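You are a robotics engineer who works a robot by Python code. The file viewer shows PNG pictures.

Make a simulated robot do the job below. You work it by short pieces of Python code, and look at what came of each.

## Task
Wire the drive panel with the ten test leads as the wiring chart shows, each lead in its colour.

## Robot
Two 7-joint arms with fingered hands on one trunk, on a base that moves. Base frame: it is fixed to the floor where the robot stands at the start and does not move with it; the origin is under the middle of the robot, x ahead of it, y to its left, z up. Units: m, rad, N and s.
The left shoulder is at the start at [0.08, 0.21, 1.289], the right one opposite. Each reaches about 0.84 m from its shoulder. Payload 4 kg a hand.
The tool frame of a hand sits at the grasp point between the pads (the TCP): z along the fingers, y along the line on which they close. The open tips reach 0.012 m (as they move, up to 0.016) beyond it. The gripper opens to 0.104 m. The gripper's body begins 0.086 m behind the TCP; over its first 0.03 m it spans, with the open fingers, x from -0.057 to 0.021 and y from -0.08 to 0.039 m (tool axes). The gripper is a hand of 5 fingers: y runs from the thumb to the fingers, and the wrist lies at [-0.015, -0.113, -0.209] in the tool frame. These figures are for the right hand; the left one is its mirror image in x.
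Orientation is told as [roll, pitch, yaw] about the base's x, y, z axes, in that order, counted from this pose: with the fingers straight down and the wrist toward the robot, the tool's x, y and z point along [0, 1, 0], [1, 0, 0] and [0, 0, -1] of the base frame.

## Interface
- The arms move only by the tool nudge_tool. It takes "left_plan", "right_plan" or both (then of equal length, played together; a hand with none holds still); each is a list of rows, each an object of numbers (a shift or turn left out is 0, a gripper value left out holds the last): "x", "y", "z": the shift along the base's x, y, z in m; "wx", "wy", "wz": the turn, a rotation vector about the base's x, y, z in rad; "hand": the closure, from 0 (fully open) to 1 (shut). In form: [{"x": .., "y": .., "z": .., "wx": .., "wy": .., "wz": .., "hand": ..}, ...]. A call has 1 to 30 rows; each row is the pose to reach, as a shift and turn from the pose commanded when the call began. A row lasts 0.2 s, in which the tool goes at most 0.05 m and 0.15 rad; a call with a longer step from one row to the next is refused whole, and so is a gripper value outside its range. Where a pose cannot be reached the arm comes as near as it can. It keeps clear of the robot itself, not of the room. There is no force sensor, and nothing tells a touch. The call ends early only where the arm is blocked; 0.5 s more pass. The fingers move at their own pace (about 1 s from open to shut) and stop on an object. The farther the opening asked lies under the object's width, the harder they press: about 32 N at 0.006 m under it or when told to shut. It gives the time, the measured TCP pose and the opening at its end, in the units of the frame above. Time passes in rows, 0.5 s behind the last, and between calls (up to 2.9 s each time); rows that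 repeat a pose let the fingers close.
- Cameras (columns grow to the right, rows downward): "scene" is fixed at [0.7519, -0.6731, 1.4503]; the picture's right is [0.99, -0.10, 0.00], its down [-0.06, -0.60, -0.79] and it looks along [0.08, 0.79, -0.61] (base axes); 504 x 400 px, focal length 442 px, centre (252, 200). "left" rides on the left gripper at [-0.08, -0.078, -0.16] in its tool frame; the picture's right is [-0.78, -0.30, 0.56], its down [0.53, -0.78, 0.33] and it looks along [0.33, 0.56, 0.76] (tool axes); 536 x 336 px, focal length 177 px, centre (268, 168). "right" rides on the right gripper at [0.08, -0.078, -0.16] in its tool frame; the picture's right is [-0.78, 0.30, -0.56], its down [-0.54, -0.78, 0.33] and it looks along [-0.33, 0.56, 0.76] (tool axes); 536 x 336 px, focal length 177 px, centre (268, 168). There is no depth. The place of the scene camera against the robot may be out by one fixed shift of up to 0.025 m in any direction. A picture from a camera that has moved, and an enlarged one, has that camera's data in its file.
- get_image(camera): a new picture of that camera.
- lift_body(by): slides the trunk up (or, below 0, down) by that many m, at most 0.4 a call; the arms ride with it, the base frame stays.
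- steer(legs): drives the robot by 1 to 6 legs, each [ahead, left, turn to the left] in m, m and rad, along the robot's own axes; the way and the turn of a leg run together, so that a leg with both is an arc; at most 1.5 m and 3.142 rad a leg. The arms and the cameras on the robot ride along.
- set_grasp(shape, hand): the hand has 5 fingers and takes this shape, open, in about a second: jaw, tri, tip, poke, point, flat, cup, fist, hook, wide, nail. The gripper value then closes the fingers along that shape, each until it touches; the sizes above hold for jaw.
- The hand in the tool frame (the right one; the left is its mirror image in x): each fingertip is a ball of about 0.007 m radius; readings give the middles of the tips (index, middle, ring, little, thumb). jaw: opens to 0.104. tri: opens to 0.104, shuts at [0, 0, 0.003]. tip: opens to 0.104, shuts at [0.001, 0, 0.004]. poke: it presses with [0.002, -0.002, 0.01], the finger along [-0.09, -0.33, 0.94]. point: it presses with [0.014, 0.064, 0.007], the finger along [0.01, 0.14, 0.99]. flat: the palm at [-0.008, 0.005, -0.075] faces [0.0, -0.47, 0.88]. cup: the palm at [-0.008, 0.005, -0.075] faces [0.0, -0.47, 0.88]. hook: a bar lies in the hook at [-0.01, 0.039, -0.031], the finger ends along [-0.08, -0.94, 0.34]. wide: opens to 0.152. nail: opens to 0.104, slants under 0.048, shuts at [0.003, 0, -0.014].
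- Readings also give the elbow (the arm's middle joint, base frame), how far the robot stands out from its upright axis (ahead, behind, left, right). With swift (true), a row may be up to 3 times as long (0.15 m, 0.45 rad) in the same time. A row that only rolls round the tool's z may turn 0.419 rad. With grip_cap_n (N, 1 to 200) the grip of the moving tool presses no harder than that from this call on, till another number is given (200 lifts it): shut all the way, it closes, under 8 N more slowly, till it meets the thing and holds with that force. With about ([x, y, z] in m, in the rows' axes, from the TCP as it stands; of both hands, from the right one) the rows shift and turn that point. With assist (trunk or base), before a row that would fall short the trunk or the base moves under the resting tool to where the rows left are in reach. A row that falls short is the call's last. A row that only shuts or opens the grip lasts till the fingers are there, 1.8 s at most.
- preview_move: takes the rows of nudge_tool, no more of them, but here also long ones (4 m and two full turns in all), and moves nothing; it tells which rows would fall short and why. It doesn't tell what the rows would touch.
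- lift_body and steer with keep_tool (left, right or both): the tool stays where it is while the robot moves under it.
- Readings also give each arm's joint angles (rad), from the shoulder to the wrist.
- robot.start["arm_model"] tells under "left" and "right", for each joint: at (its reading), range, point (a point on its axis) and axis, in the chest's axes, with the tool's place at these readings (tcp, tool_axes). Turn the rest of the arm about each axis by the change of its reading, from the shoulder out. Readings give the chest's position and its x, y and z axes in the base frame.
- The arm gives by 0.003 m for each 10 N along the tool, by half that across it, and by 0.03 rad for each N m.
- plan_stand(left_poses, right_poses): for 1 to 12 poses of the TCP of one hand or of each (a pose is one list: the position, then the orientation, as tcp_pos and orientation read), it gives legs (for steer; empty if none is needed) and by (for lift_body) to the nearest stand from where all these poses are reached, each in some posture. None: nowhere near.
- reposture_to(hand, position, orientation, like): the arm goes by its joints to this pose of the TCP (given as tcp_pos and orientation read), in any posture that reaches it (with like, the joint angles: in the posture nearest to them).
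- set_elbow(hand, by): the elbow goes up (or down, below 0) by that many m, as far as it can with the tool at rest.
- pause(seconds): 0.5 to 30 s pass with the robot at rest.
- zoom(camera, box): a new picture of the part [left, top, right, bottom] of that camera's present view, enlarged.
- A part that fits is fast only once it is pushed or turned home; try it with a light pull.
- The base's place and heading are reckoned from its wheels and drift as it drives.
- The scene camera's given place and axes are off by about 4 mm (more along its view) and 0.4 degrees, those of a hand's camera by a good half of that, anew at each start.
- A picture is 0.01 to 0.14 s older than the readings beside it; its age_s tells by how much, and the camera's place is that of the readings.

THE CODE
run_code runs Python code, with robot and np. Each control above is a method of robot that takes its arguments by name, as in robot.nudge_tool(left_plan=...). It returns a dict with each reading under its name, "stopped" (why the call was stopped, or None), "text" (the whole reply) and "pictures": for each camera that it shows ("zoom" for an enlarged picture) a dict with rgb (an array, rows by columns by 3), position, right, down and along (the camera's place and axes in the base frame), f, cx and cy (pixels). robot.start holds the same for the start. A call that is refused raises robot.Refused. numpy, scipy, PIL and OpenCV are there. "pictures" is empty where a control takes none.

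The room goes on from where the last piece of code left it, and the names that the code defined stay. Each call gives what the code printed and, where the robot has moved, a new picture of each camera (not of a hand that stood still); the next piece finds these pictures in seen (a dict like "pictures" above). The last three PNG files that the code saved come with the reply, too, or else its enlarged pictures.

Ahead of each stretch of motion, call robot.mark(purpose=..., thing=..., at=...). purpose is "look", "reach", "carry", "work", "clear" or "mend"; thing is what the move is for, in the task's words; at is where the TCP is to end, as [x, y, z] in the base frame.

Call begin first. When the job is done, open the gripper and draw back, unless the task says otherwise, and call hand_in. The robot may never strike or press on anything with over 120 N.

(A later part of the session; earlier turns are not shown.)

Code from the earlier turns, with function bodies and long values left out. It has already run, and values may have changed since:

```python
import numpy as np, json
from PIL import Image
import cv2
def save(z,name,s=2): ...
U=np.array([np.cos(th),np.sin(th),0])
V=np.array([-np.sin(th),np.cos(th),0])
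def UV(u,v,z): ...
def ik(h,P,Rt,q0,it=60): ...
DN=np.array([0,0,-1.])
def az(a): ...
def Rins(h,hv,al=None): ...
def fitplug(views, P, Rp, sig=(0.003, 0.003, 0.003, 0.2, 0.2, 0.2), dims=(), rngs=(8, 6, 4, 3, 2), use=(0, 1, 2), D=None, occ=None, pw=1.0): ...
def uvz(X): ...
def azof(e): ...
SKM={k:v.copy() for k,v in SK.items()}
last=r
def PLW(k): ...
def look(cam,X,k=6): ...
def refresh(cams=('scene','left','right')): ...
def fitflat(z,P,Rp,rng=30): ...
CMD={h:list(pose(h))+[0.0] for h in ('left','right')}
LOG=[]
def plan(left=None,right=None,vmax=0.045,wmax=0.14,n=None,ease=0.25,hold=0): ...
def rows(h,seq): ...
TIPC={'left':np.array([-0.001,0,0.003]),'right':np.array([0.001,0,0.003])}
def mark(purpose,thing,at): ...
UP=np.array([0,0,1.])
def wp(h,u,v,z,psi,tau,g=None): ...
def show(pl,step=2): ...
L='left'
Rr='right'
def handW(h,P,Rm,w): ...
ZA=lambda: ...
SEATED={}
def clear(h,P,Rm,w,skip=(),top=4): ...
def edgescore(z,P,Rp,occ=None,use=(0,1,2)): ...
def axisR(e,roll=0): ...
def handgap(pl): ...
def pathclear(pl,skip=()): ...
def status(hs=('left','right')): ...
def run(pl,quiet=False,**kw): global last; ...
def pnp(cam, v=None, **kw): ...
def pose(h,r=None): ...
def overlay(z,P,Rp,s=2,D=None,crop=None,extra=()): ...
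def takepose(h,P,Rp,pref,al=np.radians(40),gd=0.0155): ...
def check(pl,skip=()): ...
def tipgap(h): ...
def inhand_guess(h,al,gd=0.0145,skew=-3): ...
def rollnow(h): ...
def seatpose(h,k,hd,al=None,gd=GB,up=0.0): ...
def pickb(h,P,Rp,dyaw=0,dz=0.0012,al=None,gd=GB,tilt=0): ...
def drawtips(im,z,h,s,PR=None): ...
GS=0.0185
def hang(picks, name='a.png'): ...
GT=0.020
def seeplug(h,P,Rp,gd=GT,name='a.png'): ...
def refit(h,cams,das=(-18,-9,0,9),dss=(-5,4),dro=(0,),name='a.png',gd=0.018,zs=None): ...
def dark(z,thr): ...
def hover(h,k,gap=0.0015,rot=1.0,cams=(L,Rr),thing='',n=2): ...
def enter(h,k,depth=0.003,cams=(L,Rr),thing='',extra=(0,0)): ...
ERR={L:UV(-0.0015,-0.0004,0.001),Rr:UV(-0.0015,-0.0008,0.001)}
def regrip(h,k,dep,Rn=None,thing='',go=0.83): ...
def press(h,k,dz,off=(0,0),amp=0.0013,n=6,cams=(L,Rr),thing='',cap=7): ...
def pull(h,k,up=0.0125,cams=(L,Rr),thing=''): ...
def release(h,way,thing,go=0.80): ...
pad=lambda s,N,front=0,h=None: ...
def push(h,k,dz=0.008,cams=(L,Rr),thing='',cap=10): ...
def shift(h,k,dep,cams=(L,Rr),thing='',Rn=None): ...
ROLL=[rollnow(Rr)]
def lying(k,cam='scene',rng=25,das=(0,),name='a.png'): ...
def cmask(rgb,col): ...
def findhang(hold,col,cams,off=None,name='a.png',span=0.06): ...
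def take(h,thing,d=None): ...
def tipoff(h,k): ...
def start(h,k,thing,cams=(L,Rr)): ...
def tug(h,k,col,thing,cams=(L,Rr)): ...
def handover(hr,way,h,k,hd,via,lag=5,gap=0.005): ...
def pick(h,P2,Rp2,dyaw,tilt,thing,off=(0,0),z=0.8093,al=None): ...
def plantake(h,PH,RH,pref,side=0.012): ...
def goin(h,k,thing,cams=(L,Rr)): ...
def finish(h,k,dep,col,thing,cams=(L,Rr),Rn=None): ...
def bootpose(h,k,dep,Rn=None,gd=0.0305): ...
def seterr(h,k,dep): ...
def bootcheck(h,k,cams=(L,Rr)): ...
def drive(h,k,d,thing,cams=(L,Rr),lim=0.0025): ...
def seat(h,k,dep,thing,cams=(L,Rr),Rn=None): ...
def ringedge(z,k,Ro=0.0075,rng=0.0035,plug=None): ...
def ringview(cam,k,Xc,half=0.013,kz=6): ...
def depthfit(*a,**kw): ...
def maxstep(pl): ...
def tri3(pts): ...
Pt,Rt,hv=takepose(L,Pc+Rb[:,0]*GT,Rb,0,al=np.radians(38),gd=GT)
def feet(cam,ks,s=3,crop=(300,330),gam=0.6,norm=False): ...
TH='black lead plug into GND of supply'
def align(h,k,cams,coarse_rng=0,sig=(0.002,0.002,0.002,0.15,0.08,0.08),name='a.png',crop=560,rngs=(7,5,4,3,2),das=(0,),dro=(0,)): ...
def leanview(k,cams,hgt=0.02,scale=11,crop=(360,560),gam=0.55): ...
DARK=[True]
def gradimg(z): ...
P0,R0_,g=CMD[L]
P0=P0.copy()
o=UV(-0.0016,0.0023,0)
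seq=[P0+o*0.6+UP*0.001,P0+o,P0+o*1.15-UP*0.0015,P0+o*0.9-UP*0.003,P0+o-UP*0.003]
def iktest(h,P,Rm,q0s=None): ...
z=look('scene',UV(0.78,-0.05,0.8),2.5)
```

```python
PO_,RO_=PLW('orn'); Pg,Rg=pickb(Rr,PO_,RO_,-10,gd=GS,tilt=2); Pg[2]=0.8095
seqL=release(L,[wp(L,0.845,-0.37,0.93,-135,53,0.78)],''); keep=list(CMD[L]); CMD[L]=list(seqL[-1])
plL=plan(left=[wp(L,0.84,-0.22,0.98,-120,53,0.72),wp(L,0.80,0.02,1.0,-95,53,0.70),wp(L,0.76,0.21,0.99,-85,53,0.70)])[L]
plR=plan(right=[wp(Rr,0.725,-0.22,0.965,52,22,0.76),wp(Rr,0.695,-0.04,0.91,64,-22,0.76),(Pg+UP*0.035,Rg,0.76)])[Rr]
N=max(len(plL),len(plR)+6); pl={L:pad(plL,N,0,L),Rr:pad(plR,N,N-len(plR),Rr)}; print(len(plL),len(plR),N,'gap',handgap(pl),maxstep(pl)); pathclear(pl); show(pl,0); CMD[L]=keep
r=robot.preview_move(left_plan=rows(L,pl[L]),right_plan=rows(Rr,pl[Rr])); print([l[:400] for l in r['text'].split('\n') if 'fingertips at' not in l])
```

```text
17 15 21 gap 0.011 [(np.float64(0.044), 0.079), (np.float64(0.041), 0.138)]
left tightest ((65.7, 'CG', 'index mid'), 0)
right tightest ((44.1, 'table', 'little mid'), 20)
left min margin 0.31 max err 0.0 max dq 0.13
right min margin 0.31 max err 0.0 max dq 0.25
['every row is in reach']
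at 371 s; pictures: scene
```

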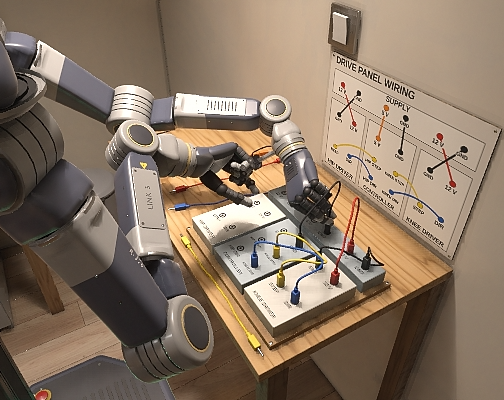

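```python
import inspect
names=[k for k,v in globals().items() if callable(v) and getattr(v,'__module__',None) in (None,'__main__',__name__) and hasattr(v,'__code__')]
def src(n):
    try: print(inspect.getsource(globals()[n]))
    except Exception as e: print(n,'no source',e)
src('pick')
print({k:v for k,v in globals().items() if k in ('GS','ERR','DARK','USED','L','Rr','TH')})
print(SEATED.keys())
status()
```

```text
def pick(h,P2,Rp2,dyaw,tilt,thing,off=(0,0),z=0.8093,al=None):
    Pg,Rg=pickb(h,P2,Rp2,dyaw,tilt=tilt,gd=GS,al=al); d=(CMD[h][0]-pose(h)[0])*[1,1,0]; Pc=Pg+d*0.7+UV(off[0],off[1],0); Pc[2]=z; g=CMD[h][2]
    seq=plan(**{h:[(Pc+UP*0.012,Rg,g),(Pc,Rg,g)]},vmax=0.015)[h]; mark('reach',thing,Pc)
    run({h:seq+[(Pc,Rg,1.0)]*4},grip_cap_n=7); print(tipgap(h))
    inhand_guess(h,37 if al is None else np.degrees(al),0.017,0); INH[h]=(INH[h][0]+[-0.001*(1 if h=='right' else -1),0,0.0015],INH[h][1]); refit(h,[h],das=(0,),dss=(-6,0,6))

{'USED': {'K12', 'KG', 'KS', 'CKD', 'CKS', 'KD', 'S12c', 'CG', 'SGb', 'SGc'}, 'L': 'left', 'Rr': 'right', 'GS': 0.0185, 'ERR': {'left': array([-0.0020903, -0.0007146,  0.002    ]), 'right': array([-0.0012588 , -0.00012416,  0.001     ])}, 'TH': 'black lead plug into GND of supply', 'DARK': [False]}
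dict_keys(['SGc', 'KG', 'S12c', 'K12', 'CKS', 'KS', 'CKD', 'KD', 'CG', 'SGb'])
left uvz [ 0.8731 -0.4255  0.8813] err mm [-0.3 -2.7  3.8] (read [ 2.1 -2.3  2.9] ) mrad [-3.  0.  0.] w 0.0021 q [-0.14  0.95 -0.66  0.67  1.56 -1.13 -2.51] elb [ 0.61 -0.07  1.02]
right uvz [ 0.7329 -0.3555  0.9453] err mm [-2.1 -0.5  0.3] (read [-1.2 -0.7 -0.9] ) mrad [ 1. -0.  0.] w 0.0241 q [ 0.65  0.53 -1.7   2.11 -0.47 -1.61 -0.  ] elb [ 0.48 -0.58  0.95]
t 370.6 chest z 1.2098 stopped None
at 371 s; pictures: none, as the robot has not moved
```

```python
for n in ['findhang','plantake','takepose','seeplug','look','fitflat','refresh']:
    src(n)
refresh()
p=robot.get_image(camera='scene')['pictures']['scene']
z=robot.zoom(camera='scene',box=[0,40,420,360])['pictures']['zoom']
Image.fromarray(z['rgb']).resize((z['rgb'].shape[1]*2,z['rgb'].shape[0]*2),Image.LANCZOS).save('a.png')
print(z['rgb'].shape)
```

```text
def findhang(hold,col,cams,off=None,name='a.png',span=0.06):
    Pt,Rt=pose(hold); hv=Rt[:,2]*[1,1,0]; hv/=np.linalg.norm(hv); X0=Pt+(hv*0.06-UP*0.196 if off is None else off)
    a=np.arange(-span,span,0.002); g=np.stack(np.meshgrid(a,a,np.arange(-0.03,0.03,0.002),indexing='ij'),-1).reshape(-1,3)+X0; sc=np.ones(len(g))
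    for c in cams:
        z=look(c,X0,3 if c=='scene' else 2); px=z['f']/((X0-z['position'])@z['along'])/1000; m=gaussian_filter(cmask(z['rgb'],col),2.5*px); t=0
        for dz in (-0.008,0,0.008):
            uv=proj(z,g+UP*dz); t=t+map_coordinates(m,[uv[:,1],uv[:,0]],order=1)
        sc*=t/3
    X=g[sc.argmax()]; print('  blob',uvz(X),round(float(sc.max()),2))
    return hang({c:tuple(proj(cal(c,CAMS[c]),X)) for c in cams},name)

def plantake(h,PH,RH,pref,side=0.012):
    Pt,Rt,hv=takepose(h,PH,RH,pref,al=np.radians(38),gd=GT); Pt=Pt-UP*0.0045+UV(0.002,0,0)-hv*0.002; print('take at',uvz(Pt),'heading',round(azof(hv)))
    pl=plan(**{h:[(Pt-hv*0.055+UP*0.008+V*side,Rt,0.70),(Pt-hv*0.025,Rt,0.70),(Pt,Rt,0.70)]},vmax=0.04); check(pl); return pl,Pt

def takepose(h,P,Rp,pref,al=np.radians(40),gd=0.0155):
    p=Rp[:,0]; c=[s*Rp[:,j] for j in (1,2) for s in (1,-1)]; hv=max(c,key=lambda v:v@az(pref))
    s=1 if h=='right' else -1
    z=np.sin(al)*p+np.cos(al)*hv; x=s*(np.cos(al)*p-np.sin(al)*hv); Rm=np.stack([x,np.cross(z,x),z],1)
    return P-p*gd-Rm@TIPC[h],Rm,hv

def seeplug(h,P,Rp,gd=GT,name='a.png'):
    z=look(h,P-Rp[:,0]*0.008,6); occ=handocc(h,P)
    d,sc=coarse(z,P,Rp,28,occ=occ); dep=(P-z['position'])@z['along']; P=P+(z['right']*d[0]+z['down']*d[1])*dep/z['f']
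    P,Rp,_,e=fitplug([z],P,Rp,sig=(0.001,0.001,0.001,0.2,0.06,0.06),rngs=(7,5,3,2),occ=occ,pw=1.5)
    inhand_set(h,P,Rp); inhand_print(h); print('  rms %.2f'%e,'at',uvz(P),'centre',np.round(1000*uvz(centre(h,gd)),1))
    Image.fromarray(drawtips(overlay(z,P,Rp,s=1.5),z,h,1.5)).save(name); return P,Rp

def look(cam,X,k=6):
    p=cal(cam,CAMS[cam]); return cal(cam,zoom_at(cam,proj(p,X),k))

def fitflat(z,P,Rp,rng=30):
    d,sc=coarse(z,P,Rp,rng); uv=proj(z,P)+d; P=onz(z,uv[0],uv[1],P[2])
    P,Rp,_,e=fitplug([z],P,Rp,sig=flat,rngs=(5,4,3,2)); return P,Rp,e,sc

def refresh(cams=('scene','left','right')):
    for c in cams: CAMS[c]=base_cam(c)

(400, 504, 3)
at 371 s; pictures: a.png
```

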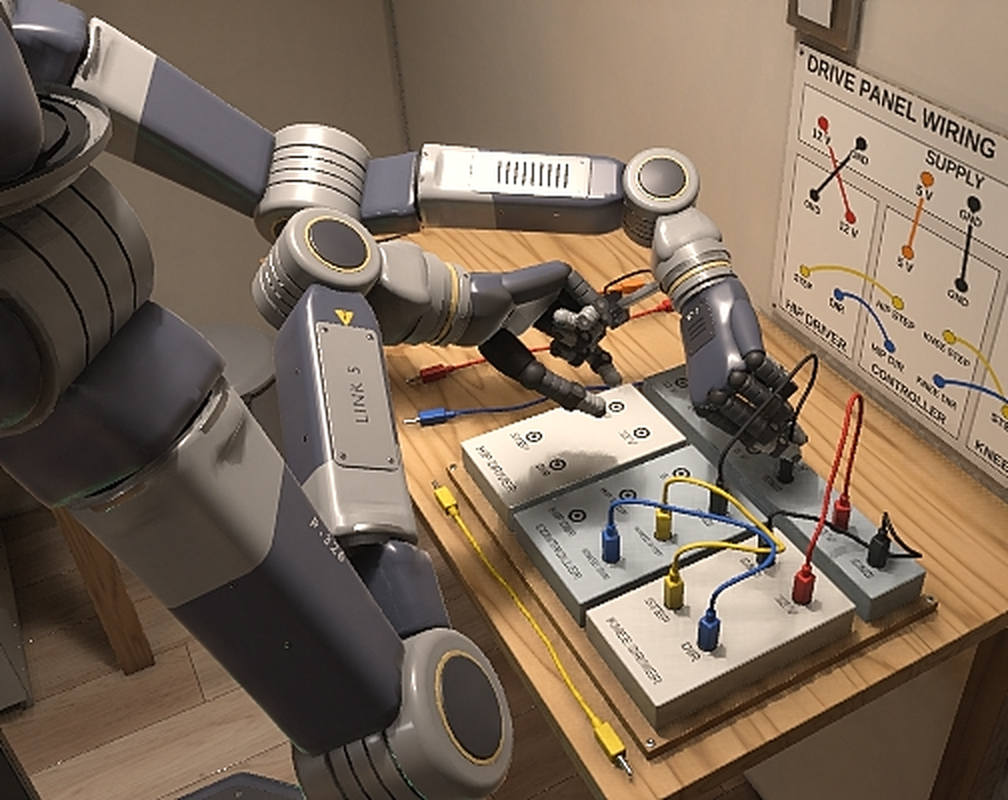

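```python
print(PLW('orn')[0], uvz(PLW('orn')[0]))
Pg,Rg=pickb(Rr,*PLW('orn'),-10,gd=GS,tilt=2); Pg[2]=0.8095
seqL=release(L,[wp(L,0.845,-0.37,0.93,-135,53,0.78)],'')
keep=list(CMD[L]); CMD[L]=list(seqL[-1])
plL=plan(left=[wp(L,0.85,-0.22,0.985,-120,53),wp(L,0.82,0.02,1.01,-100,53),wp(L,0.77,0.21,0.99,-85,53)],vmax=0.048)[L]
CMD[L]=keep
seqL2=release(L,[wp(L,0.845,-0.37,0.93,-135,53,0.78),wp(L,0.85,-0.22,0.985,-120,53),wp(L,0.82,0.02,1.01,-100,53),wp(L,0.77,0.21,0.99,-85,53)],'')
plR=plan(right=[wp(Rr,0.725,-0.22,0.965,52,22),wp(Rr,0.695,-0.04,0.91,64,-22),(Pg+UP*0.035,Rg,0.76)],vmax=0.04)[Rr]
print(len(seqL2),len(plR))
for lag in (8,10,12):
    N=max(len(seqL2),len(plR)+lag); pl={L:pad(seqL2,N,0,L),Rr:pad(plR,N,N-len(plR),Rr)}
    print(lag,N,handgap(pl))
```

```text
[0.59378875 0.29955339 0.80567763] [0.6643 0.0313 0.8057]
24 16
8 24 0.013
10 26 0.013
12 28 0.013
at 371 s; pictures: none, as the robot has not moved
```

```python
def gaps(pl):
    N=len(next(iter(pl.values()))); m=[]
    for i in range(N):
        st={h:(pl[h][i] if h in pl else CMD[h]) for h in CMD}
        a=handW('left',st['left'][0],st['left'][1],0.03); b=handW('right',st['right'][0],st['right'][1],0.03)
        m.append((np.linalg.norm(a[0][:,None]-b[0][None],axis=2)-a[1][:,None]-b[1][None]).min())
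    return np.round(m,3)
lag=8;N=24; pl={L:pad(seqL2,N,0,L),Rr:pad(plR,N,N-len(plR),Rr)}
print(gaps(pl))
for i in range(N): print(i,uvz(pl[L][i][0]).round(3),uvz(pl[Rr][i][0]).round(3))
```

```text
[0.049 0.049 0.048 0.039 0.023 0.013 0.015 0.03  0.048 0.061 0.066 0.069
 0.072 0.075 0.08  0.086 0.094 0.102 0.11  0.118 0.129 0.14  0.146 0.147]
0 [ 0.873 -0.423  0.878] [ 0.735 -0.355  0.945]
1 [ 0.873 -0.423  0.878] [ 0.735 -0.355  0.945]
2 [ 0.872 -0.422  0.879] [ 0.735 -0.355  0.945]
3 [ 0.866 -0.415  0.886] [ 0.735 -0.355  0.945]
4 [ 0.856 -0.399  0.904] [ 0.735 -0.355  0.945]
5 [ 0.845 -0.374  0.927] [ 0.735 -0.355  0.945]
6 [ 0.846 -0.341  0.946] [ 0.735 -0.355  0.945]
7 [ 0.847 -0.306  0.961] [ 0.735 -0.355  0.945]
8 [ 0.849 -0.27   0.973] [ 0.735 -0.352  0.946]
9 [ 0.85  -0.233  0.982] [ 0.734 -0.337  0.95 ]
10 [ 0.85  -0.196  0.989] [ 0.732 -0.308  0.957]
11 [ 0.847 -0.159  0.995] [ 0.73  -0.277  0.962]
12 [ 0.843 -0.121  1.   ] [ 0.728 -0.246  0.964]
13 [ 0.838 -0.084  1.004] [ 0.725 -0.216  0.965]
14 [ 0.832 -0.047  1.008] [ 0.721 -0.186  0.963]
15 [ 0.825 -0.009  1.01 ] [ 0.716 -0.157  0.957]
16 [0.819 0.028 1.01 ] [ 0.711 -0.127  0.948]
17 [0.811 0.065 1.009] [ 0.705 -0.098  0.937]
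18 [0.802 0.102 1.006] [ 0.7   -0.069  0.924]
19 [0.792 0.138 1.002] [ 0.695 -0.039  0.909]
20 [0.782 0.173 0.997] [ 0.69  -0.01   0.886]
21 [0.774 0.197 0.992] [0.687 0.012 0.861]
22 [0.771 0.208 0.99 ] [0.685 0.024 0.847]
23 [0.77 0.21 0.99] [0.685 0.026 0.844]
at 371 s; pictures: none, as the robot has not moved
```

```python
seqL2=release(L,[wp(L,0.862,-0.375,0.93,-137,53,0.78),wp(L,0.86,-0.22,0.985,-120,53),wp(L,0.82,0.02,1.01,-100,53),wp(L,0.77,0.21,0.99,-85,53)],'')
N=len(seqL2); pl={L:seqL2,Rr:pad(plR,N,N-len(plR),Rr)}
print(gaps(pl)); check(pl,skip=('SGb',))
```

```text
[0.049 0.049 0.048 0.039 0.03  0.03  0.031 0.044 0.059 0.07  0.074 0.076
 0.077 0.079 0.082 0.087 0.094 0.101 0.109 0.118 0.128 0.14  0.146 0.147]
left min margin 0.35 max err 0.0 max dq 0.15
right min margin 0.32 max err 0.0 max dq 0.22
hand gap 0.03
left tightest ((21.3, 'CG', 'index mid'), 0)
right tightest ((44.1, 'table', 'little mid'), 23)
tcp dist [0.168 0.166 0.141 0.127 0.154 0.173 0.179 0.186 0.199 0.214 0.232 0.249]
left max step 0.038 0.071
right max step 0.037 0.13
['every row is in reach']
at 371 s; pictures: scene
```

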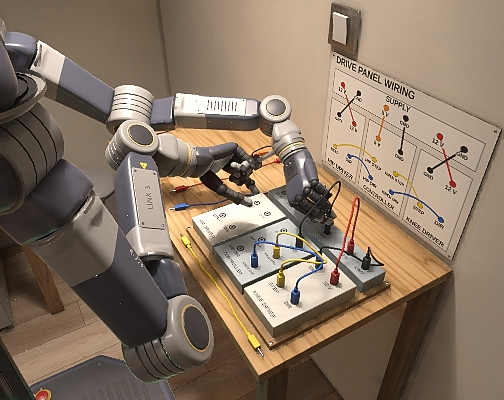

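```python
seqL=release(L,[wp(L,0.862,-0.375,0.93,-137,53,0.78)],'')
mark('clear','black lead plug in GND of supply',seqL[-1][0]); ok=run({L:seqL},quiet=True)
plL=plan(left=[wp(L,0.86,-0.22,0.985,-120,53),wp(L,0.82,0.02,1.01,-100,53),wp(L,0.77,0.21,0.99,-85,53)],vmax=0.048)[L]
plR=plan(right=[wp(Rr,0.725,-0.22,0.965,52,22),wp(Rr,0.695,-0.04,0.91,64,-22),(Pg+UP*0.035,Rg,0.76)],vmax=0.04)[Rr]
N=max(len(plL),len(plR)+3); pl={L:pad(plL,N,0,L),Rr:pad(plR,N,N-len(plR),Rr)}
g=handgap(pl); print(N,g,maxstep(pl))
if ok and g>0.02:
    mark('reach','orange lead',plR[-1][0]); run(pl)
    P,Rp=PLW('orn'); z=look(Rr,P,5); P2,Rp2,e,sc=fitflat(z,P,Rp,25); print(uvz(P2),azof(Rp2[:,0]),e,sc,'moved',1000*uvz(P2-P))
    Image.fromarray(drawtips(overlay(z,P2,Rp2,s=2),z,Rr,2)).save('a.png')
```

```text
19 0.028 [(np.float64(0.047), 0.087), (np.float64(0.037), 0.13)]
left uvz [0.77   0.2097 0.9904] err mm [ 0.  -0.3  0.4] (read [1.1 0.4 0. ] ) mrad [-1. -5. -2.] w 0.0232 q [ 1.25  0.71 -0.39  1.41  1.38 -1.73 -2.24] elb [0.42 0.13 0.97]
right uvz [0.6846 0.0257 0.8455] err mm [-0.1 -0.4  1. ] (read [-1.4 -2.4  0.8] ) mrad [-3. -1.  0.] w 0.0242 q [-0.54  0.92 -0.52  0.65  1.2  -1.11 -0.31] elb [ 0.57 -0.36  1.01]
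t 378.3 chest z 1.2091 stopped None
[0.6646 0.0311 0.8057] 166.94149841092218 0.37630272333679055 6.962338284560142 moved [ 0.3 -0.2 -0. ]
at 378 s; pictures: scene, right, left, a.png
```

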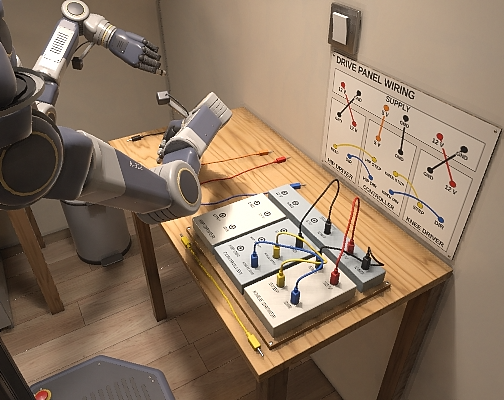

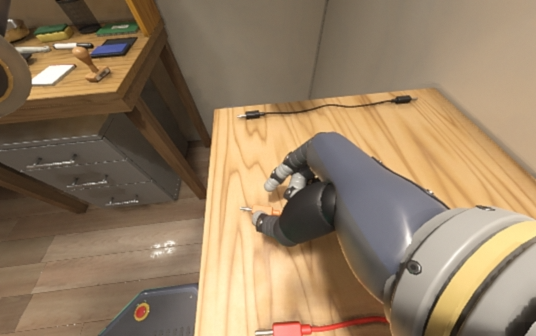

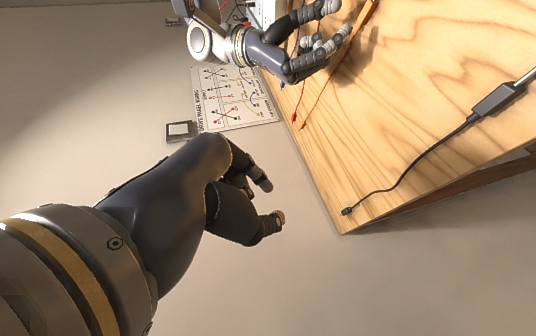

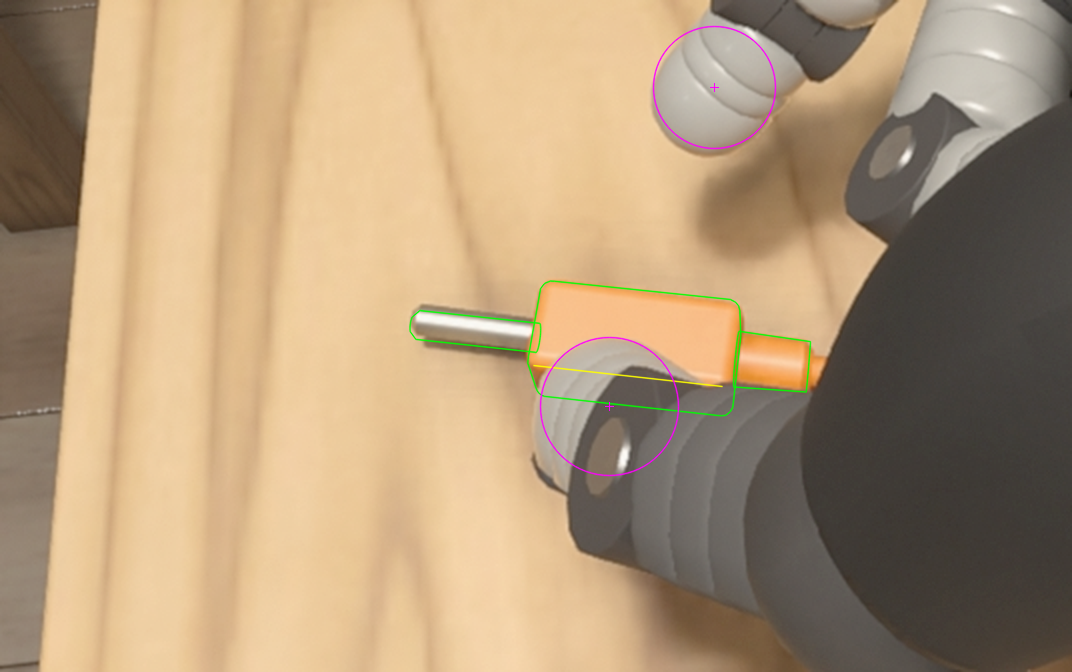

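```python
pick(Rr,P2,Rp2,-10,2,'orange lead')
```

```text
right uvz [0.6861 0.0274 0.8118] err mm [1.  1.1 2.5] (read [1.4 1.4 2.4] ) mrad [ 5. -0. -5.] w 0.0099 q [-0.58  0.92 -0.49  0.5   1.24 -1.05 -0.44] elb [ 0.57 -0.35  1.01]
t 380.8 chest z 1.2091 stopped None
(22.8, [0.0012, 0.0126, 0.0029], [-0.0002, -0.0102, 0.003], 0.0099)
  scores [0.86, 0.56, 0.47]
right in hand: alpha 40.9 skew -5.3 roll 3.4 tip [26.1 -3.7 26.4] pinch in plug [-18.8   1.7  -0.9]
at 381 s; pictures: scene, right, a.png
```

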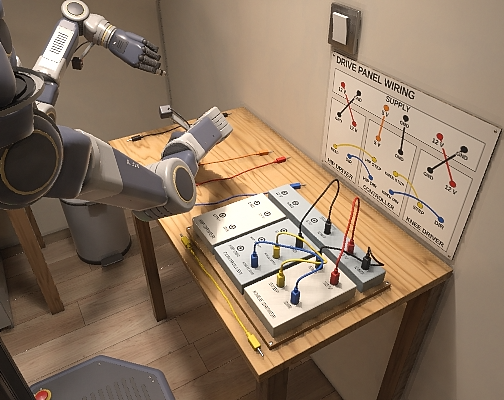

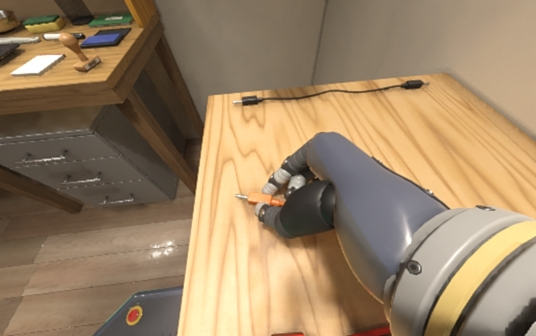

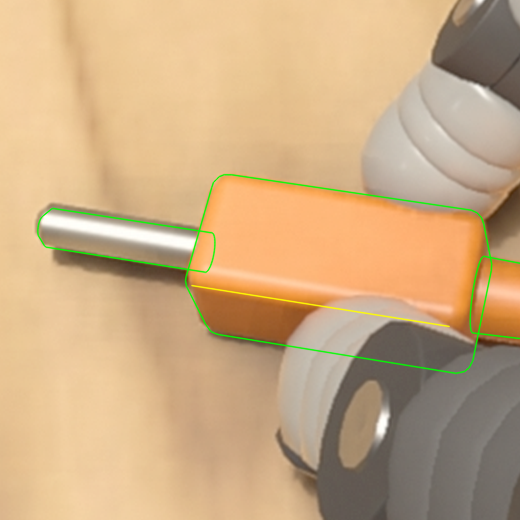

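```python
def pt(h,Rm):
    s=1 if h=='right' else -1
    psi=azof(Rm[:,1]); hv=az(psi-90*s); tau=np.degrees(np.arctan2(Rm[:,2]@hv,-Rm[2,2]))
    return round(psi),round(tau)
for i,(c,r) in enumerate(LOG):
    if i>len(LOG)-75:
        print(i,round(r.get('time',0),1) if 'time' in r else '',*[f"{h[0]} {uvz(c[h][0]).round(3)} {pt(h,c[h][1])} g{c[h][2]:.2f}" for h in c])
```

```text
70  l [ 0.765 -0.41   0.935] (-115, 53) g0.76 r [ 0.8   -0.535  0.882] (102, 52) g1.00
71  l [ 0.765 -0.41   0.935] (-115, 53) g0.76 r [ 0.8   -0.536  0.864] (102, 52) g1.00
72  l [ 0.765 -0.41   0.935] (-115, 53) g0.76 r [ 0.8   -0.536  0.873] (102, 52) g1.00
73  l [ 0.765 -0.41   0.935] (-115, 53) g0.76 r [ 0.752 -0.54   0.945] (99, 50) g0.80
74  l [ 0.7  -0.13  0.95] (-100, 53) g0.70 r [ 0.943 -0.28   0.846] (13, -37) g0.82
75  l [ 0.7  -0.13  0.95] (-100, 53) g0.70 r [ 0.942 -0.278  0.81 ] (13, -37) g0.82
76  l [ 0.7  -0.13  0.95] (-100, 53) g0.70 r [ 0.941 -0.278  0.81 ] (13, -37) g1.00
77  l [ 0.7  -0.13  0.95] (-100, 53) g0.70 r [ 0.77  -0.37   1.115] (90, 53) g1.00
78  l [ 0.837 -0.377  0.925] (-100, 52) g0.70 r [ 0.77  -0.37   1.115] (90, 53) g1.00
79  l [ 0.836 -0.377  0.923] (-100, 52) g1.00 r [ 0.77  -0.37   1.115] (90, 53) g1.00
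80  l [ 0.747 -0.43   0.884] (-110, 54) g1.00 r [ 0.72  -0.555  0.93 ] (86, 53) g1.00
81  l [ 0.749 -0.431  0.88 ] (-110, 54) g1.00 r [ 0.72  -0.555  0.93 ] (86, 53) g1.00
82  l [ 0.749 -0.431  0.875] (-110, 54) g1.00 r [ 0.72  -0.555  0.93 ] (86, 53) g1.00
83  l [ 0.749 -0.431  0.867] (-110, 54) g1.00 r [ 0.72  -0.555  0.93 ] (86, 53) g1.00
84  l [ 0.746 -0.43   0.882] (-110, 54) g1.00 r [ 0.72  -0.555  0.93 ] (86, 53) g1.00
85  l [ 0.745 -0.43   0.864] (-110, 54) g1.00 r [ 0.72  -0.555  0.93 ] (86, 53) g1.00
86  l [ 0.745 -0.43   0.877] (-110, 54) g1.00 r [ 0.72  -0.555  0.93 ] (86, 53) g1.00
87  l [ 0.7   -0.345  0.935] (-115, 53) g0.76 r [ 0.71  -0.492  0.883] (90, 63) g1.00
88  l [ 0.7   -0.345  0.935] (-115, 53) g0.76 r [ 0.71  -0.494  0.88 ] (90, 59) g1.00
89  l [ 0.7   -0.345  0.935] (-115, 53) g0.76 r [ 0.709 -0.493  0.875] (90, 59) g1.00
90  l [ 0.7   -0.345  0.935] (-115, 53) g0.76 r [ 0.71  -0.493  0.867] (90, 59) g1.00
91  l [ 0.7   -0.345  0.935] (-115, 53) g0.76 r [ 0.715 -0.493  0.883] (90, 52) g1.00
92  l [ 0.7   -0.345  0.935] (-115, 53) g0.76 r [ 0.716 -0.494  0.864] (90, 52) g1.00
93  l [ 0.7   -0.345  0.935] (-115, 53) g0.76 r [ 0.716 -0.494  0.876] (90, 52) g1.00
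94  l [ 0.7   -0.345  0.935] (-115, 53) g0.76 r [ 0.685 -0.49   0.94 ] (86, 50) g0.78
95  l [ 0.7  -0.13  0.95] (-100, 53) g0.70 r [ 0.989 -0.264  0.844] (3, -37) g0.77
96  l [ 0.7  -0.13  0.95] (-100, 53) g0.70 r [ 0.988 -0.263  0.809] (3, -37) g1.00
97  l [ 0.7  -0.13  0.95] (-100, 53) g0.70 r [ 0.765 -0.335  1.115] (90, 53) g1.00
98  l [ 0.831 -0.338  0.923] (-86, 54) g0.70 r [ 0.765 -0.335  1.115] (90, 53) g1.00
99  l [ 0.83  -0.338  0.923] (-86, 54) g1.00 r [ 0.765 -0.335  1.115] (90, 53) g1.00
100  l [ 0.699 -0.432  0.884] (-110, 54) g1.00 r [ 0.7   -0.56   0.935] (85, 53) g1.00
101  l [ 0.701 -0.431  0.881] (-110, 55) g1.00 r [ 0.7   -0.56   0.935] (85, 53) g1.00
102  l [ 0.699 -0.431  0.876] (-110, 55) g1.00 r [ 0.7   -0.56   0.935] (85, 53) g1.00
103  l [ 0.7   -0.43   0.868] (-110, 55) g1.00 r [ 0.7   -0.56   0.935] (85, 53) g1.00
104  l [ 0.697 -0.431  0.882] (-110, 55) g1.00 r [ 0.7   -0.56   0.935] (85, 53) g1.00
105  l [ 0.699 -0.432  0.881] (-110, 55) g1.00 r [ 0.7   -0.56   0.935] (85, 53) g1.00
106  l [ 0.699 -0.43   0.864] (-110, 55) g1.00 r [ 0.7   -0.56   0.935] (85, 53) g1.00
107  l [ 0.699 -0.43   0.877] (-110, 55) g1.00 r [ 0.7   -0.56   0.935] (85, 53) g1.00
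108  l [ 0.665 -0.375  0.935] (-115, 53) g0.76 r [ 0.711 -0.538  0.886] (96, 66) g1.00
109  l [ 0.665 -0.375  0.935] (-115, 53) g0.76 r [ 0.71  -0.538  0.882] (96, 65) g1.00
110  l [ 0.665 -0.375  0.935] (-115, 53) g0.76 r [ 0.709 -0.537  0.877] (96, 65) g1.00
111  l [ 0.665 -0.375  0.935] (-115, 53) g0.76 r [ 0.71  -0.537  0.869] (96, 65) g1.00
112  l [ 0.665 -0.375  0.935] (-115, 53) g0.76 r [ 0.715 -0.537  0.882] (98, 52) g1.00
113  l [ 0.665 -0.375  0.935] (-115, 53) g0.76 r [ 0.714 -0.538  0.864] (98, 52) g1.00
114  l [ 0.665 -0.375  0.935] (-115, 53) g0.76 r [ 0.714 -0.538  0.872] (98, 52) g1.00
115  l [ 0.665 -0.375  0.935] (-115, 53) g0.76 r [ 0.685 -0.54   0.94 ] (92, 52) g0.78
116  l [0.974 0.161 0.844] (93, -41) g0.76 r [ 0.76  -0.36   0.975] (55, 53) g0.70
117  l [0.974 0.16  0.809] (92, -41) g1.00 r [ 0.76  -0.36   0.975] (55, 53) g0.70
118  l [ 0.85  -0.25   1.115] (-135, 51) g1.00 r [ 0.76  -0.36   0.975] (55, 53) g0.70
119  l [ 0.825 -0.275  1.195] (-135, 51) g1.00 r [ 0.76  -0.36   0.975] (55, 53) g0.70
120  l [ 0.825 -0.275  1.195] (-135, 51) g1.00 r [ 0.854 -0.295  0.925] (52, 46) g0.70
121  l [ 0.825 -0.275  1.195] (-135, 51) g1.00 r [ 0.858 -0.296  0.926] (52, 46) g1.00
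122  l [ 0.86  -0.335  0.965] (-108, 53) g1.00 r [ 0.8   -0.385  1.115] (85, 49) g1.00
123  l [ 0.785 -0.315  0.935] (-108, 52) g0.70 r [ 0.8   -0.385  1.115] (85, 49) g1.00
124  l [ 0.825 -0.34   0.931] (-77, 56) g0.70 r [ 0.8   -0.385  1.115] (85, 49) g1.00
125  l [ 0.823 -0.339  0.929] (-77, 56) g1.00 r [ 0.8   -0.385  1.115] (85, 49) g1.00
126  l [ 0.92  -0.365  0.922] (-140, 53) g1.00 r [ 0.806 -0.427  0.884] (12, 46) g1.00
127  l [ 0.92  -0.365  0.922] (-140, 53) g1.00 r [ 0.8   -0.421  0.88 ] (12, 47) g1.00
128  l [ 0.92  -0.365  0.922] (-140, 53) g1.00 r [ 0.801 -0.421  0.876] (12, 47) g1.00
129  l [ 0.92  -0.365  0.922] (-140, 53) g1.00 r [ 0.801 -0.421  0.868] (12, 47) g1.00
130  l [ 0.92  -0.365  0.922] (-140, 53) g1.00 r [ 0.803 -0.428  0.882] (10, 49) g1.00
131  l [ 0.92  -0.365  0.922] (-140, 53) g1.00 r [ 0.801 -0.428  0.864] (10, 49) g1.00
132  l [ 0.92  -0.365  0.922] (-140, 53) g1.00 r [ 0.801 -0.428  0.874] (10, 49) g1.00
133  l [ 0.87  -0.426  0.885] (-140, 52) g1.00 r [ 0.735 -0.355  0.945] (42, 53) g0.76
134  l [ 0.871 -0.424  0.881] (-140, 50) g1.00 r [ 0.735 -0.355  0.945] (42, 53) g0.76
135  l [ 0.872 -0.425  0.876] (-140, 50) g1.00 r [ 0.735 -0.355  0.945] (42, 53) g0.76
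136  l [ 0.872 -0.426  0.868] (-140, 50) g1.00 r [ 0.735 -0.355  0.945] (42, 53) g0.76
137  l [ 0.87  -0.423  0.865] (-140, 50) g1.00 r [ 0.735 -0.355  0.945] (42, 53) g0.76
138  l [ 0.872 -0.424  0.88 ] (-140, 52) g1.00 r [ 0.735 -0.355  0.945] (42, 53) g0.76
139  l [ 0.873 -0.423  0.863] (-140, 52) g1.00 r [ 0.735 -0.355  0.945] (42, 53) g0.76
140  l [ 0.873 -0.423  0.878] (-140, 52) g1.00 r [ 0.735 -0.355  0.945] (42, 53) g0.76
141  l [ 0.862 -0.375  0.93 ] (-137, 53) g0.78 r [ 0.735 -0.355  0.945] (42, 53) g0.76
142  l [0.77 0.21 0.99] (-85, 53) g0.78 r [0.685 0.026 0.844] (67, -37) g0.76
143  l [0.77 0.21 0.99] (-85, 53) g0.78 r [0.685 0.026 0.809] (67, -37) g1.00
at 381 s; pictures: none, as the robot has not moved
```

```python
R0=CMD[Rr][1]
plR=plan(right=[(CMD[Rr][0]+UP*0.025+U*0.004,R0),wp(Rr,0.755,0.005,0.92,68,15),wp(Rr,0.835,-0.025,1.02,70,53),wp(Rr,0.85,-0.07,1.10,72,53),wp(Rr,0.80,-0.26,1.115,75,53)],vmax=0.036)[Rr]
plL=plan(left=[wp(L,0.755,0.05,0.965,-92,53,0.70),wp(L,0.74,-0.11,0.95,-100,53,0.70)],vmax=0.04)[L]
N=len(plR)+1; print(N,len(plL))
pl={Rr:pad(plR,N,0,Rr),L:pad(plL,N,N-len(plL),L)}
print(gaps(pl)); check(pl); show({Rr:pl[Rr]},3)
```

```text
26 11
[0.165 0.159 0.146 0.133 0.125 0.12  0.117 0.116 0.114 0.114 0.114 0.118
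 0.125 0.136 0.155 0.17  0.173 0.179 0.182 0.184 0.183 0.181 0.171 0.154
 0.139 0.135]
right min margin 0.42 max err 0.0 max dq 0.13
left min margin 0.3 max err 0.0 max dq 0.1
hand gap 0.114
right tightest ((10.8, 'table', 'little mid'), 0)
left tightest ((140.6, 'blocks', 'index mid'), 25)
tcp dist [0.27  0.249 0.23  0.222 0.218 0.216 0.227 0.255 0.276 0.283 0.283 0.27
 0.235]
right max step 0.034 0.134
left max step 0.036 0.031
['every row is in reach']
right min margin 0.42 max err 0.0 max dq 0.13
   [0.685 0.026 0.811] [-0.59  0.94 -0.46  0.46  1.24 -1.05 -0.47  0.    0.42]
   [0.699 0.025 0.859] [-0.54  0.94 -0.55  0.72  1.05 -1.1  -0.26  0.    0.68]
   [0.727 0.016 0.891] [-0.5   0.98 -0.75  0.96  0.73 -1.12 -0.07  0.    0.89]
   [0.762 0.003 0.928] [-0.49  1.04 -0.9   1.08  0.43 -1.18  0.01  0.    0.83]
   [ 0.815 -0.012  0.984] [-0.49  1.1  -0.99  1.11  0.15 -1.21 -0.05  0.    0.8 ]
   [ 0.845 -0.044  1.068] [-0.43  1.16 -0.92  1.23  0.08 -1.29 -0.24  0.    0.72]
   [ 0.843 -0.129  1.11 ] [-0.21  1.1  -0.84  1.55  0.18 -1.42 -0.44  0.    0.59]
   [ 0.813 -0.226  1.115] [ 0.07  0.99 -0.84  1.9   0.31 -1.53 -0.55  0.    0.48]
   [ 0.8   -0.26   1.115] [ 0.24  1.01 -0.92  2.01  0.42 -1.53 -0.52  0.    0.48]
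   [ 0.8   -0.26   1.115] [ 0.26  1.03 -0.94  2.01  0.43 -1.52 -0.5   0.    0.49]
at 381 s; pictures: scene
```

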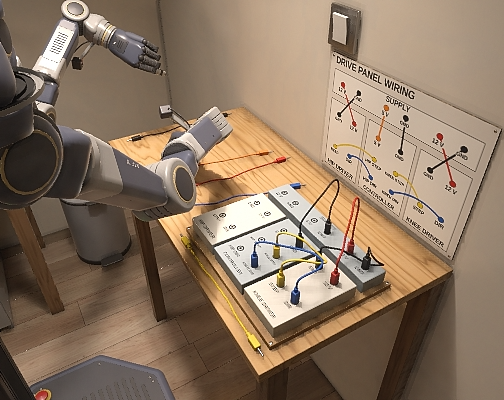

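```python
mark('carry','orange lead',pl[Rr][-1][0]); run(pl,grip_cap_n=8); print(tipgap(Rr))
```

```text
right uvz [ 0.7966 -0.2592  1.1167] err mm [-3.4  0.8  1.7] (read [ 0.  -0.1  0.3] ) mrad [-1.  0. -1.] w 0.0056 q [ 0.3   1.1  -1.02  2.03  0.48 -1.5  -0.42] elb [ 0.62 -0.56  1.06]
left uvz [ 0.7379 -0.1101  0.9498] err mm [-2.1 -0.1 -0.2] (read [-0.8 -1.5  0.3] ) mrad [ 4. -1.  1.] w 0.0303 q [ 0.98  0.09 -0.7   2.08  1.01 -1.55 -2.04] elb [ 0.37 -0.03  0.91]
t 387.1 chest z 1.2091 stopped None
(18.7, [0.0016, 0.0099, 0.0035], [0.0004, -0.0088, 0.0031], 0.0056)
at 387 s; pictures: scene, right, left
```

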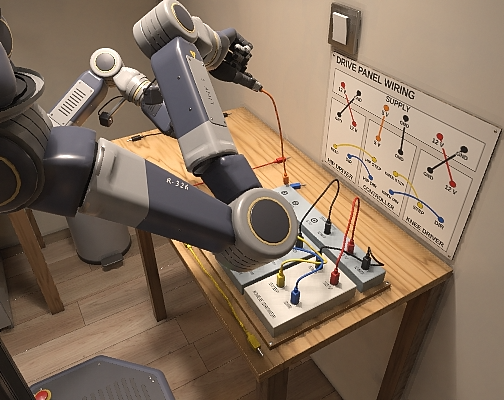

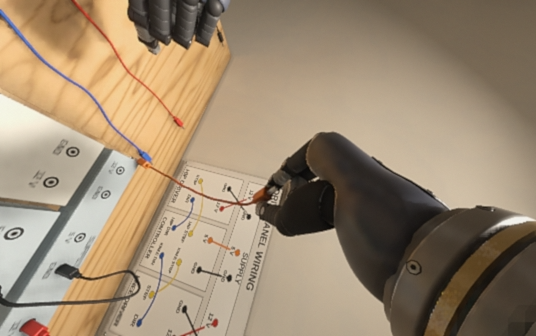

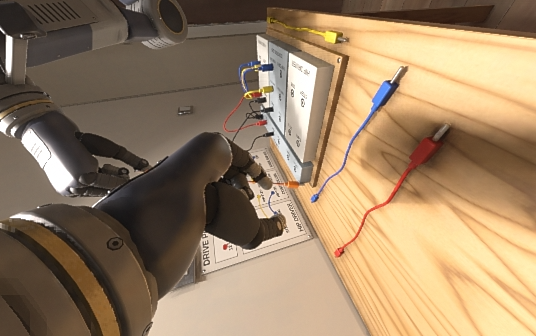

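```python
refresh()
Pt,Rt=pose(Rr)
z1=look(Rr,Pt,6); z2=look('scene',Pt,6); z3=look(L,Pt,6)
ims=[cv2.resize(z['rgb'],None,fx=500/z['rgb'].shape[0],fy=500/z['rgb'].shape[0],interpolation=cv2.INTER_CUBIC) for z in (z1,z2,z3)]
Image.fromarray(np.hstack([(255*(i/255.)**0.7).astype(np.uint8) for i in ims])).save('a.png')
```

```text
at 387 s; pictures: none, as the robot has not moved
```

View a.png

```text
The path a.png is not an absolute path, it should start with `/`. Maybe you meant /a.png?
```

```python
import os
print(os.getcwd())
Image.fromarray(np.hstack([(255*(i/255.)**0.7).astype(np.uint8) for i in ims])).save('b.png')
```

```text
/workdir/runs/start0
at 387 s; pictures: none, as the robot has not moved
```

View /workdir/runs/start0/b.png

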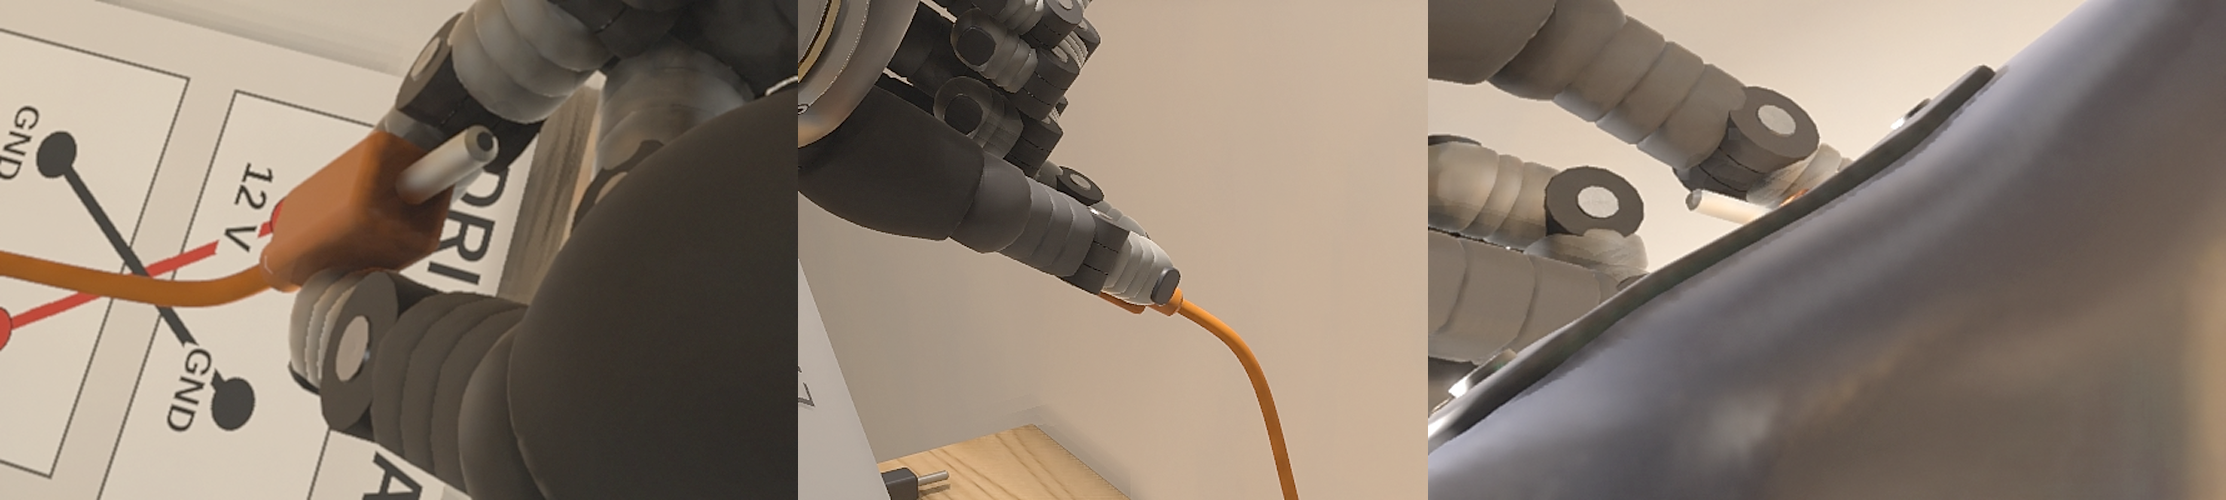

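```python
pnp(Rr); pnp(L)
Pt,Rt=pose(Rr); hv=az(-15)
PH,RH=findhang(Rr,'orange',['scene',Rr,L],off=hv*0.05-UP*0.225)
print(tipgap(Rr))
```

```text
Traceback (most recent call last):
  File "code231", line 1, in <module>
    pnp(Rr); pnp(L)
    ~~~^^^^
  File "code48", line 3, in pnp
    v=v or sight(cam,**kw); ks=[k for k in v['ob'] if v['ob'][k][1]>0.82]
           ~~~~~^^^^^^^^^^
  File "code20", line 29, in sight
    X=M2W(SKM[n]); d=X-pc['position']
          ~~~^^^
KeyError: 'Z'
at 387 s; pictures: none, as the robot has not moved
```

```python
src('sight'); print(list(SKM.keys()))
import dis
used={}
for n_,f_ in list(globals().items()):
    if hasattr(f_,'__code__') and f_.__code__.co_filename.startswith('code'):
        def walk(co):
            s=set(i.argval for i in dis.get_instructions(co) if i.opname=='LOAD_GLOBAL')
            for k in co.co_consts:
                if hasattr(k,'co_code'): s|=walk(k)
            return s
        for g_ in walk(f_.__code__): used.setdefault(g_,[]).append(n_)
print({k:v for k,v in used.items() if k in ('names','f','n','src','pt','gaps','lag','N','g','c','r','i','p','z','ims','os','time','keep','e','sc','P','Rp','hv')})
```

```text
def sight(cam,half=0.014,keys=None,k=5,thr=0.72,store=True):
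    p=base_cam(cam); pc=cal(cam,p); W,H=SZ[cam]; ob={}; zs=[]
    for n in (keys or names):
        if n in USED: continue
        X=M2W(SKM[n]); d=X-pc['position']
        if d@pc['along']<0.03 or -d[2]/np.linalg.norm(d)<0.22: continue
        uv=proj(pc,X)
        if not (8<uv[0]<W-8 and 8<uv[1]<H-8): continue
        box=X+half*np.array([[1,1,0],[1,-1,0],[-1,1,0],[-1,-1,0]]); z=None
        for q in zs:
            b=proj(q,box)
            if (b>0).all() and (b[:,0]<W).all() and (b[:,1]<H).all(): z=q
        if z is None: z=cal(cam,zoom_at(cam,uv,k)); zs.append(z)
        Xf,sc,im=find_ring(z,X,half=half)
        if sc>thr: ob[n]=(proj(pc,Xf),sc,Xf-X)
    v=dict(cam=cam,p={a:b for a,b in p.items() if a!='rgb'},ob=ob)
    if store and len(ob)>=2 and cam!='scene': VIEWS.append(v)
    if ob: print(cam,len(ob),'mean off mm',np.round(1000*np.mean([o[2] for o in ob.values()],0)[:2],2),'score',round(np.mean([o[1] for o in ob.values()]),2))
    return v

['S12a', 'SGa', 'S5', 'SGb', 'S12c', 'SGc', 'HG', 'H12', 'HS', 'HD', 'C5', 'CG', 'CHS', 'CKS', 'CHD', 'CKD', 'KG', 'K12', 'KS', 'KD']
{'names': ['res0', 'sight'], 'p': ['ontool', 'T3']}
at 387 s; pictures: none, as the robot has not moved
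```

```python
names=list(SKM.keys())
pnp(Rr); pnp(L)
Pt,Rt=pose(Rr); hv=az(-15)
PH,RH=findhang(Rr,'orange',['scene',Rr,L],off=hv*0.05-UP*0.225)
print(tipgap(Rr))
```

```text
right 6 mean off mm [-1.83 -0.32] score 0.97
  pnp right 6 [ 1.2  0.   0.2  1.2 -1.9 -1.2] px 0.02
left 10 mean off mm [-2.8   3.63] score 0.95
  pnp left 10 [-0.1 -1.6  1.2 -1.4  0.7  0.4] px 0.01
  blob [ 0.8903 -0.242   0.8619] 0.54
  rolls [(17, np.float64(0.45)), (16, np.float64(0.45)), (13, np.float64(0.43)), (-43, np.float64(0.39)), (-44, np.float64(0.38))]
hanging plug [ 0.8945 -0.2393  0.8449] dir [ 0.1152  0.0162 -0.9932] face az 73 miss mm [0.7 0.6 0.6]
(18.7, [0.0016, 0.0099, 0.0035], [0.0004, -0.0088, 0.0031], 0.0056)
at 387 s; pictures: a.png
```

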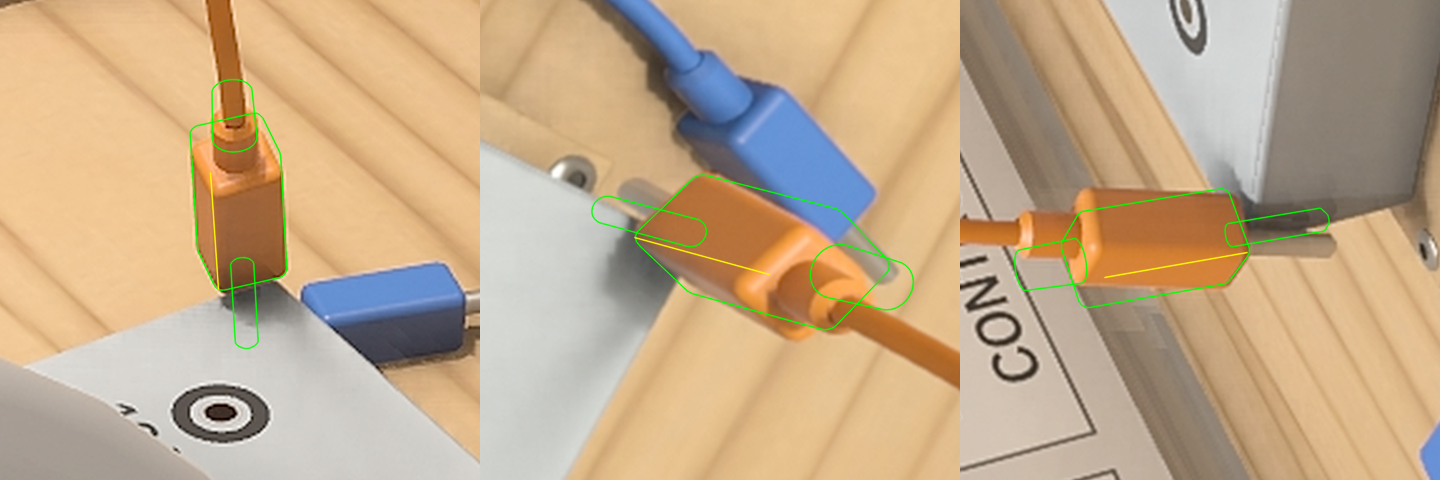

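```python
zs=[look(c,PH+UP*0.012,6) for c in ('scene',Rr,L)]
out=[]
for du in (-0.1,0,0.1):
  for dv in (0.0,0.15):
    e=DN+U*du+V*dv; e/=np.linalg.norm(e)
    for ro in (-30,0,17,35):
        R1=axisR(e,ro); P1=UV(0.8945,-0.2365,0.845)
        P1,R1,_,er=fitplug(zs,P1,R1,sig=(0.003,0.003,0.003,0.2,0.15,0.15),rngs=(10,8,6,4,3,2))
        out.append((np.mean([edgescore(z,P1,R1) for z in zs]),P1,R1))
out.sort(key=lambda a:-a[0]); print([round(float(a[0]),2) for a in out])
_,PH,RH=out[0]; print(uvz(PH),uvz(RH[:,0]),azof(RH[:,1])%90)
Image.fromarray(np.hstack([overlay(z,PH,RH,s=2.5,crop=480) for z in zs])).save('a.png')
```

```text
[0.75, 0.75, 0.75, 0.75, 0.75, 0.75, 0.75, 0.75, 0.75, 0.75, 0.75, 0.75, 0.75, 0.75, 0.75, 0.74, 0.74, 0.52, 0.52, 0.52, 0.49, 0.44, 0.44, 0.41]
[ 0.8951 -0.2383  0.8447] [ 0.2052  0.1789 -0.9622] 75.36786488906955
at 387 s; pictures: a.png
```

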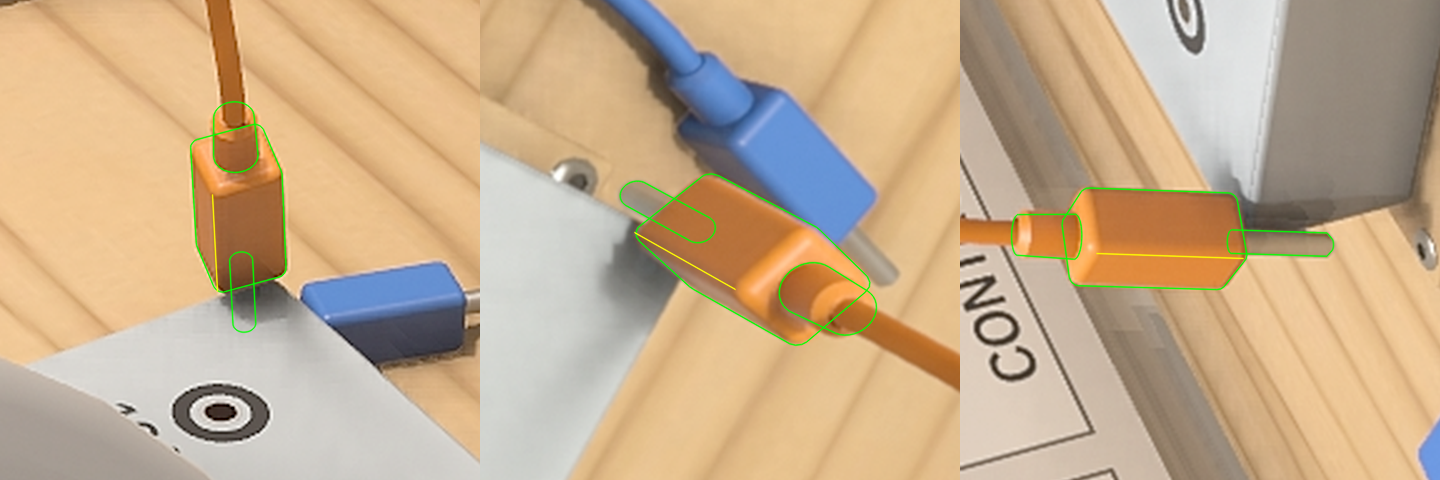

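```python
print(GT,TIPC)
for al in (38,42,46):
    Pt,Rt,hv=takepose(L,PH,RH,-10,al=np.radians(al),gd=GT)
    print(al,uvz(Pt),azof(hv),pt(L,Rt),clear(L,Pt,Rt,0.031),clear(L,Pt,Rt,0.012,top=2),iktest(L,Pt,Rt)[1:])
```

```text
0.02 {'left': array([-0.001,  0.   ,  0.003]), 'right': array([0.001, 0.   , 0.003])}
38 [ 0.8888 -0.2418  0.8663] -16.656051399592556 (-105, 61) [(9.5, 'blocks', 'index tip'), (11.2, 'blocks', 'index mid'), (20.6, 'blocks', 'index prox'), (25.8, 'blocks', 'thumb tip')] [(11.6, 'blocks', 'index tip'), (12.7, 'blocks', 'index mid')] (np.float64(4.913111255431154e-16), np.float64(1.141397742695656))
42 [ 0.8889 -0.2419  0.8664] -16.656051399592556 (-105, 58) [(9.4, 'blocks', 'index tip'), (12.0, 'blocks', 'index mid'), (23.0, 'blocks', 'index prox'), (25.8, 'blocks', 'thumb tip')] [(11.6, 'blocks', 'index tip'), (13.5, 'blocks', 'index mid')] (np.float64(2.7626252316674353e-16), np.float64(1.1507635191384336))
46 [ 0.8891 -0.242   0.8665] -16.656051399592556 (-105, 54) [(9.3, 'blocks', 'index tip'), (12.8, 'blocks', 'index mid'), (25.3, 'blocks', 'index prox'), (25.8, 'blocks', 'thumb tip')] [(11.5, 'blocks', 'index tip'), (14.3, 'blocks', 'index mid')] (np.float64(3.1408518602592235e-16), np.float64(1.1673945093019036))
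at 387 s; pictures: none, as the robot has not moved
```

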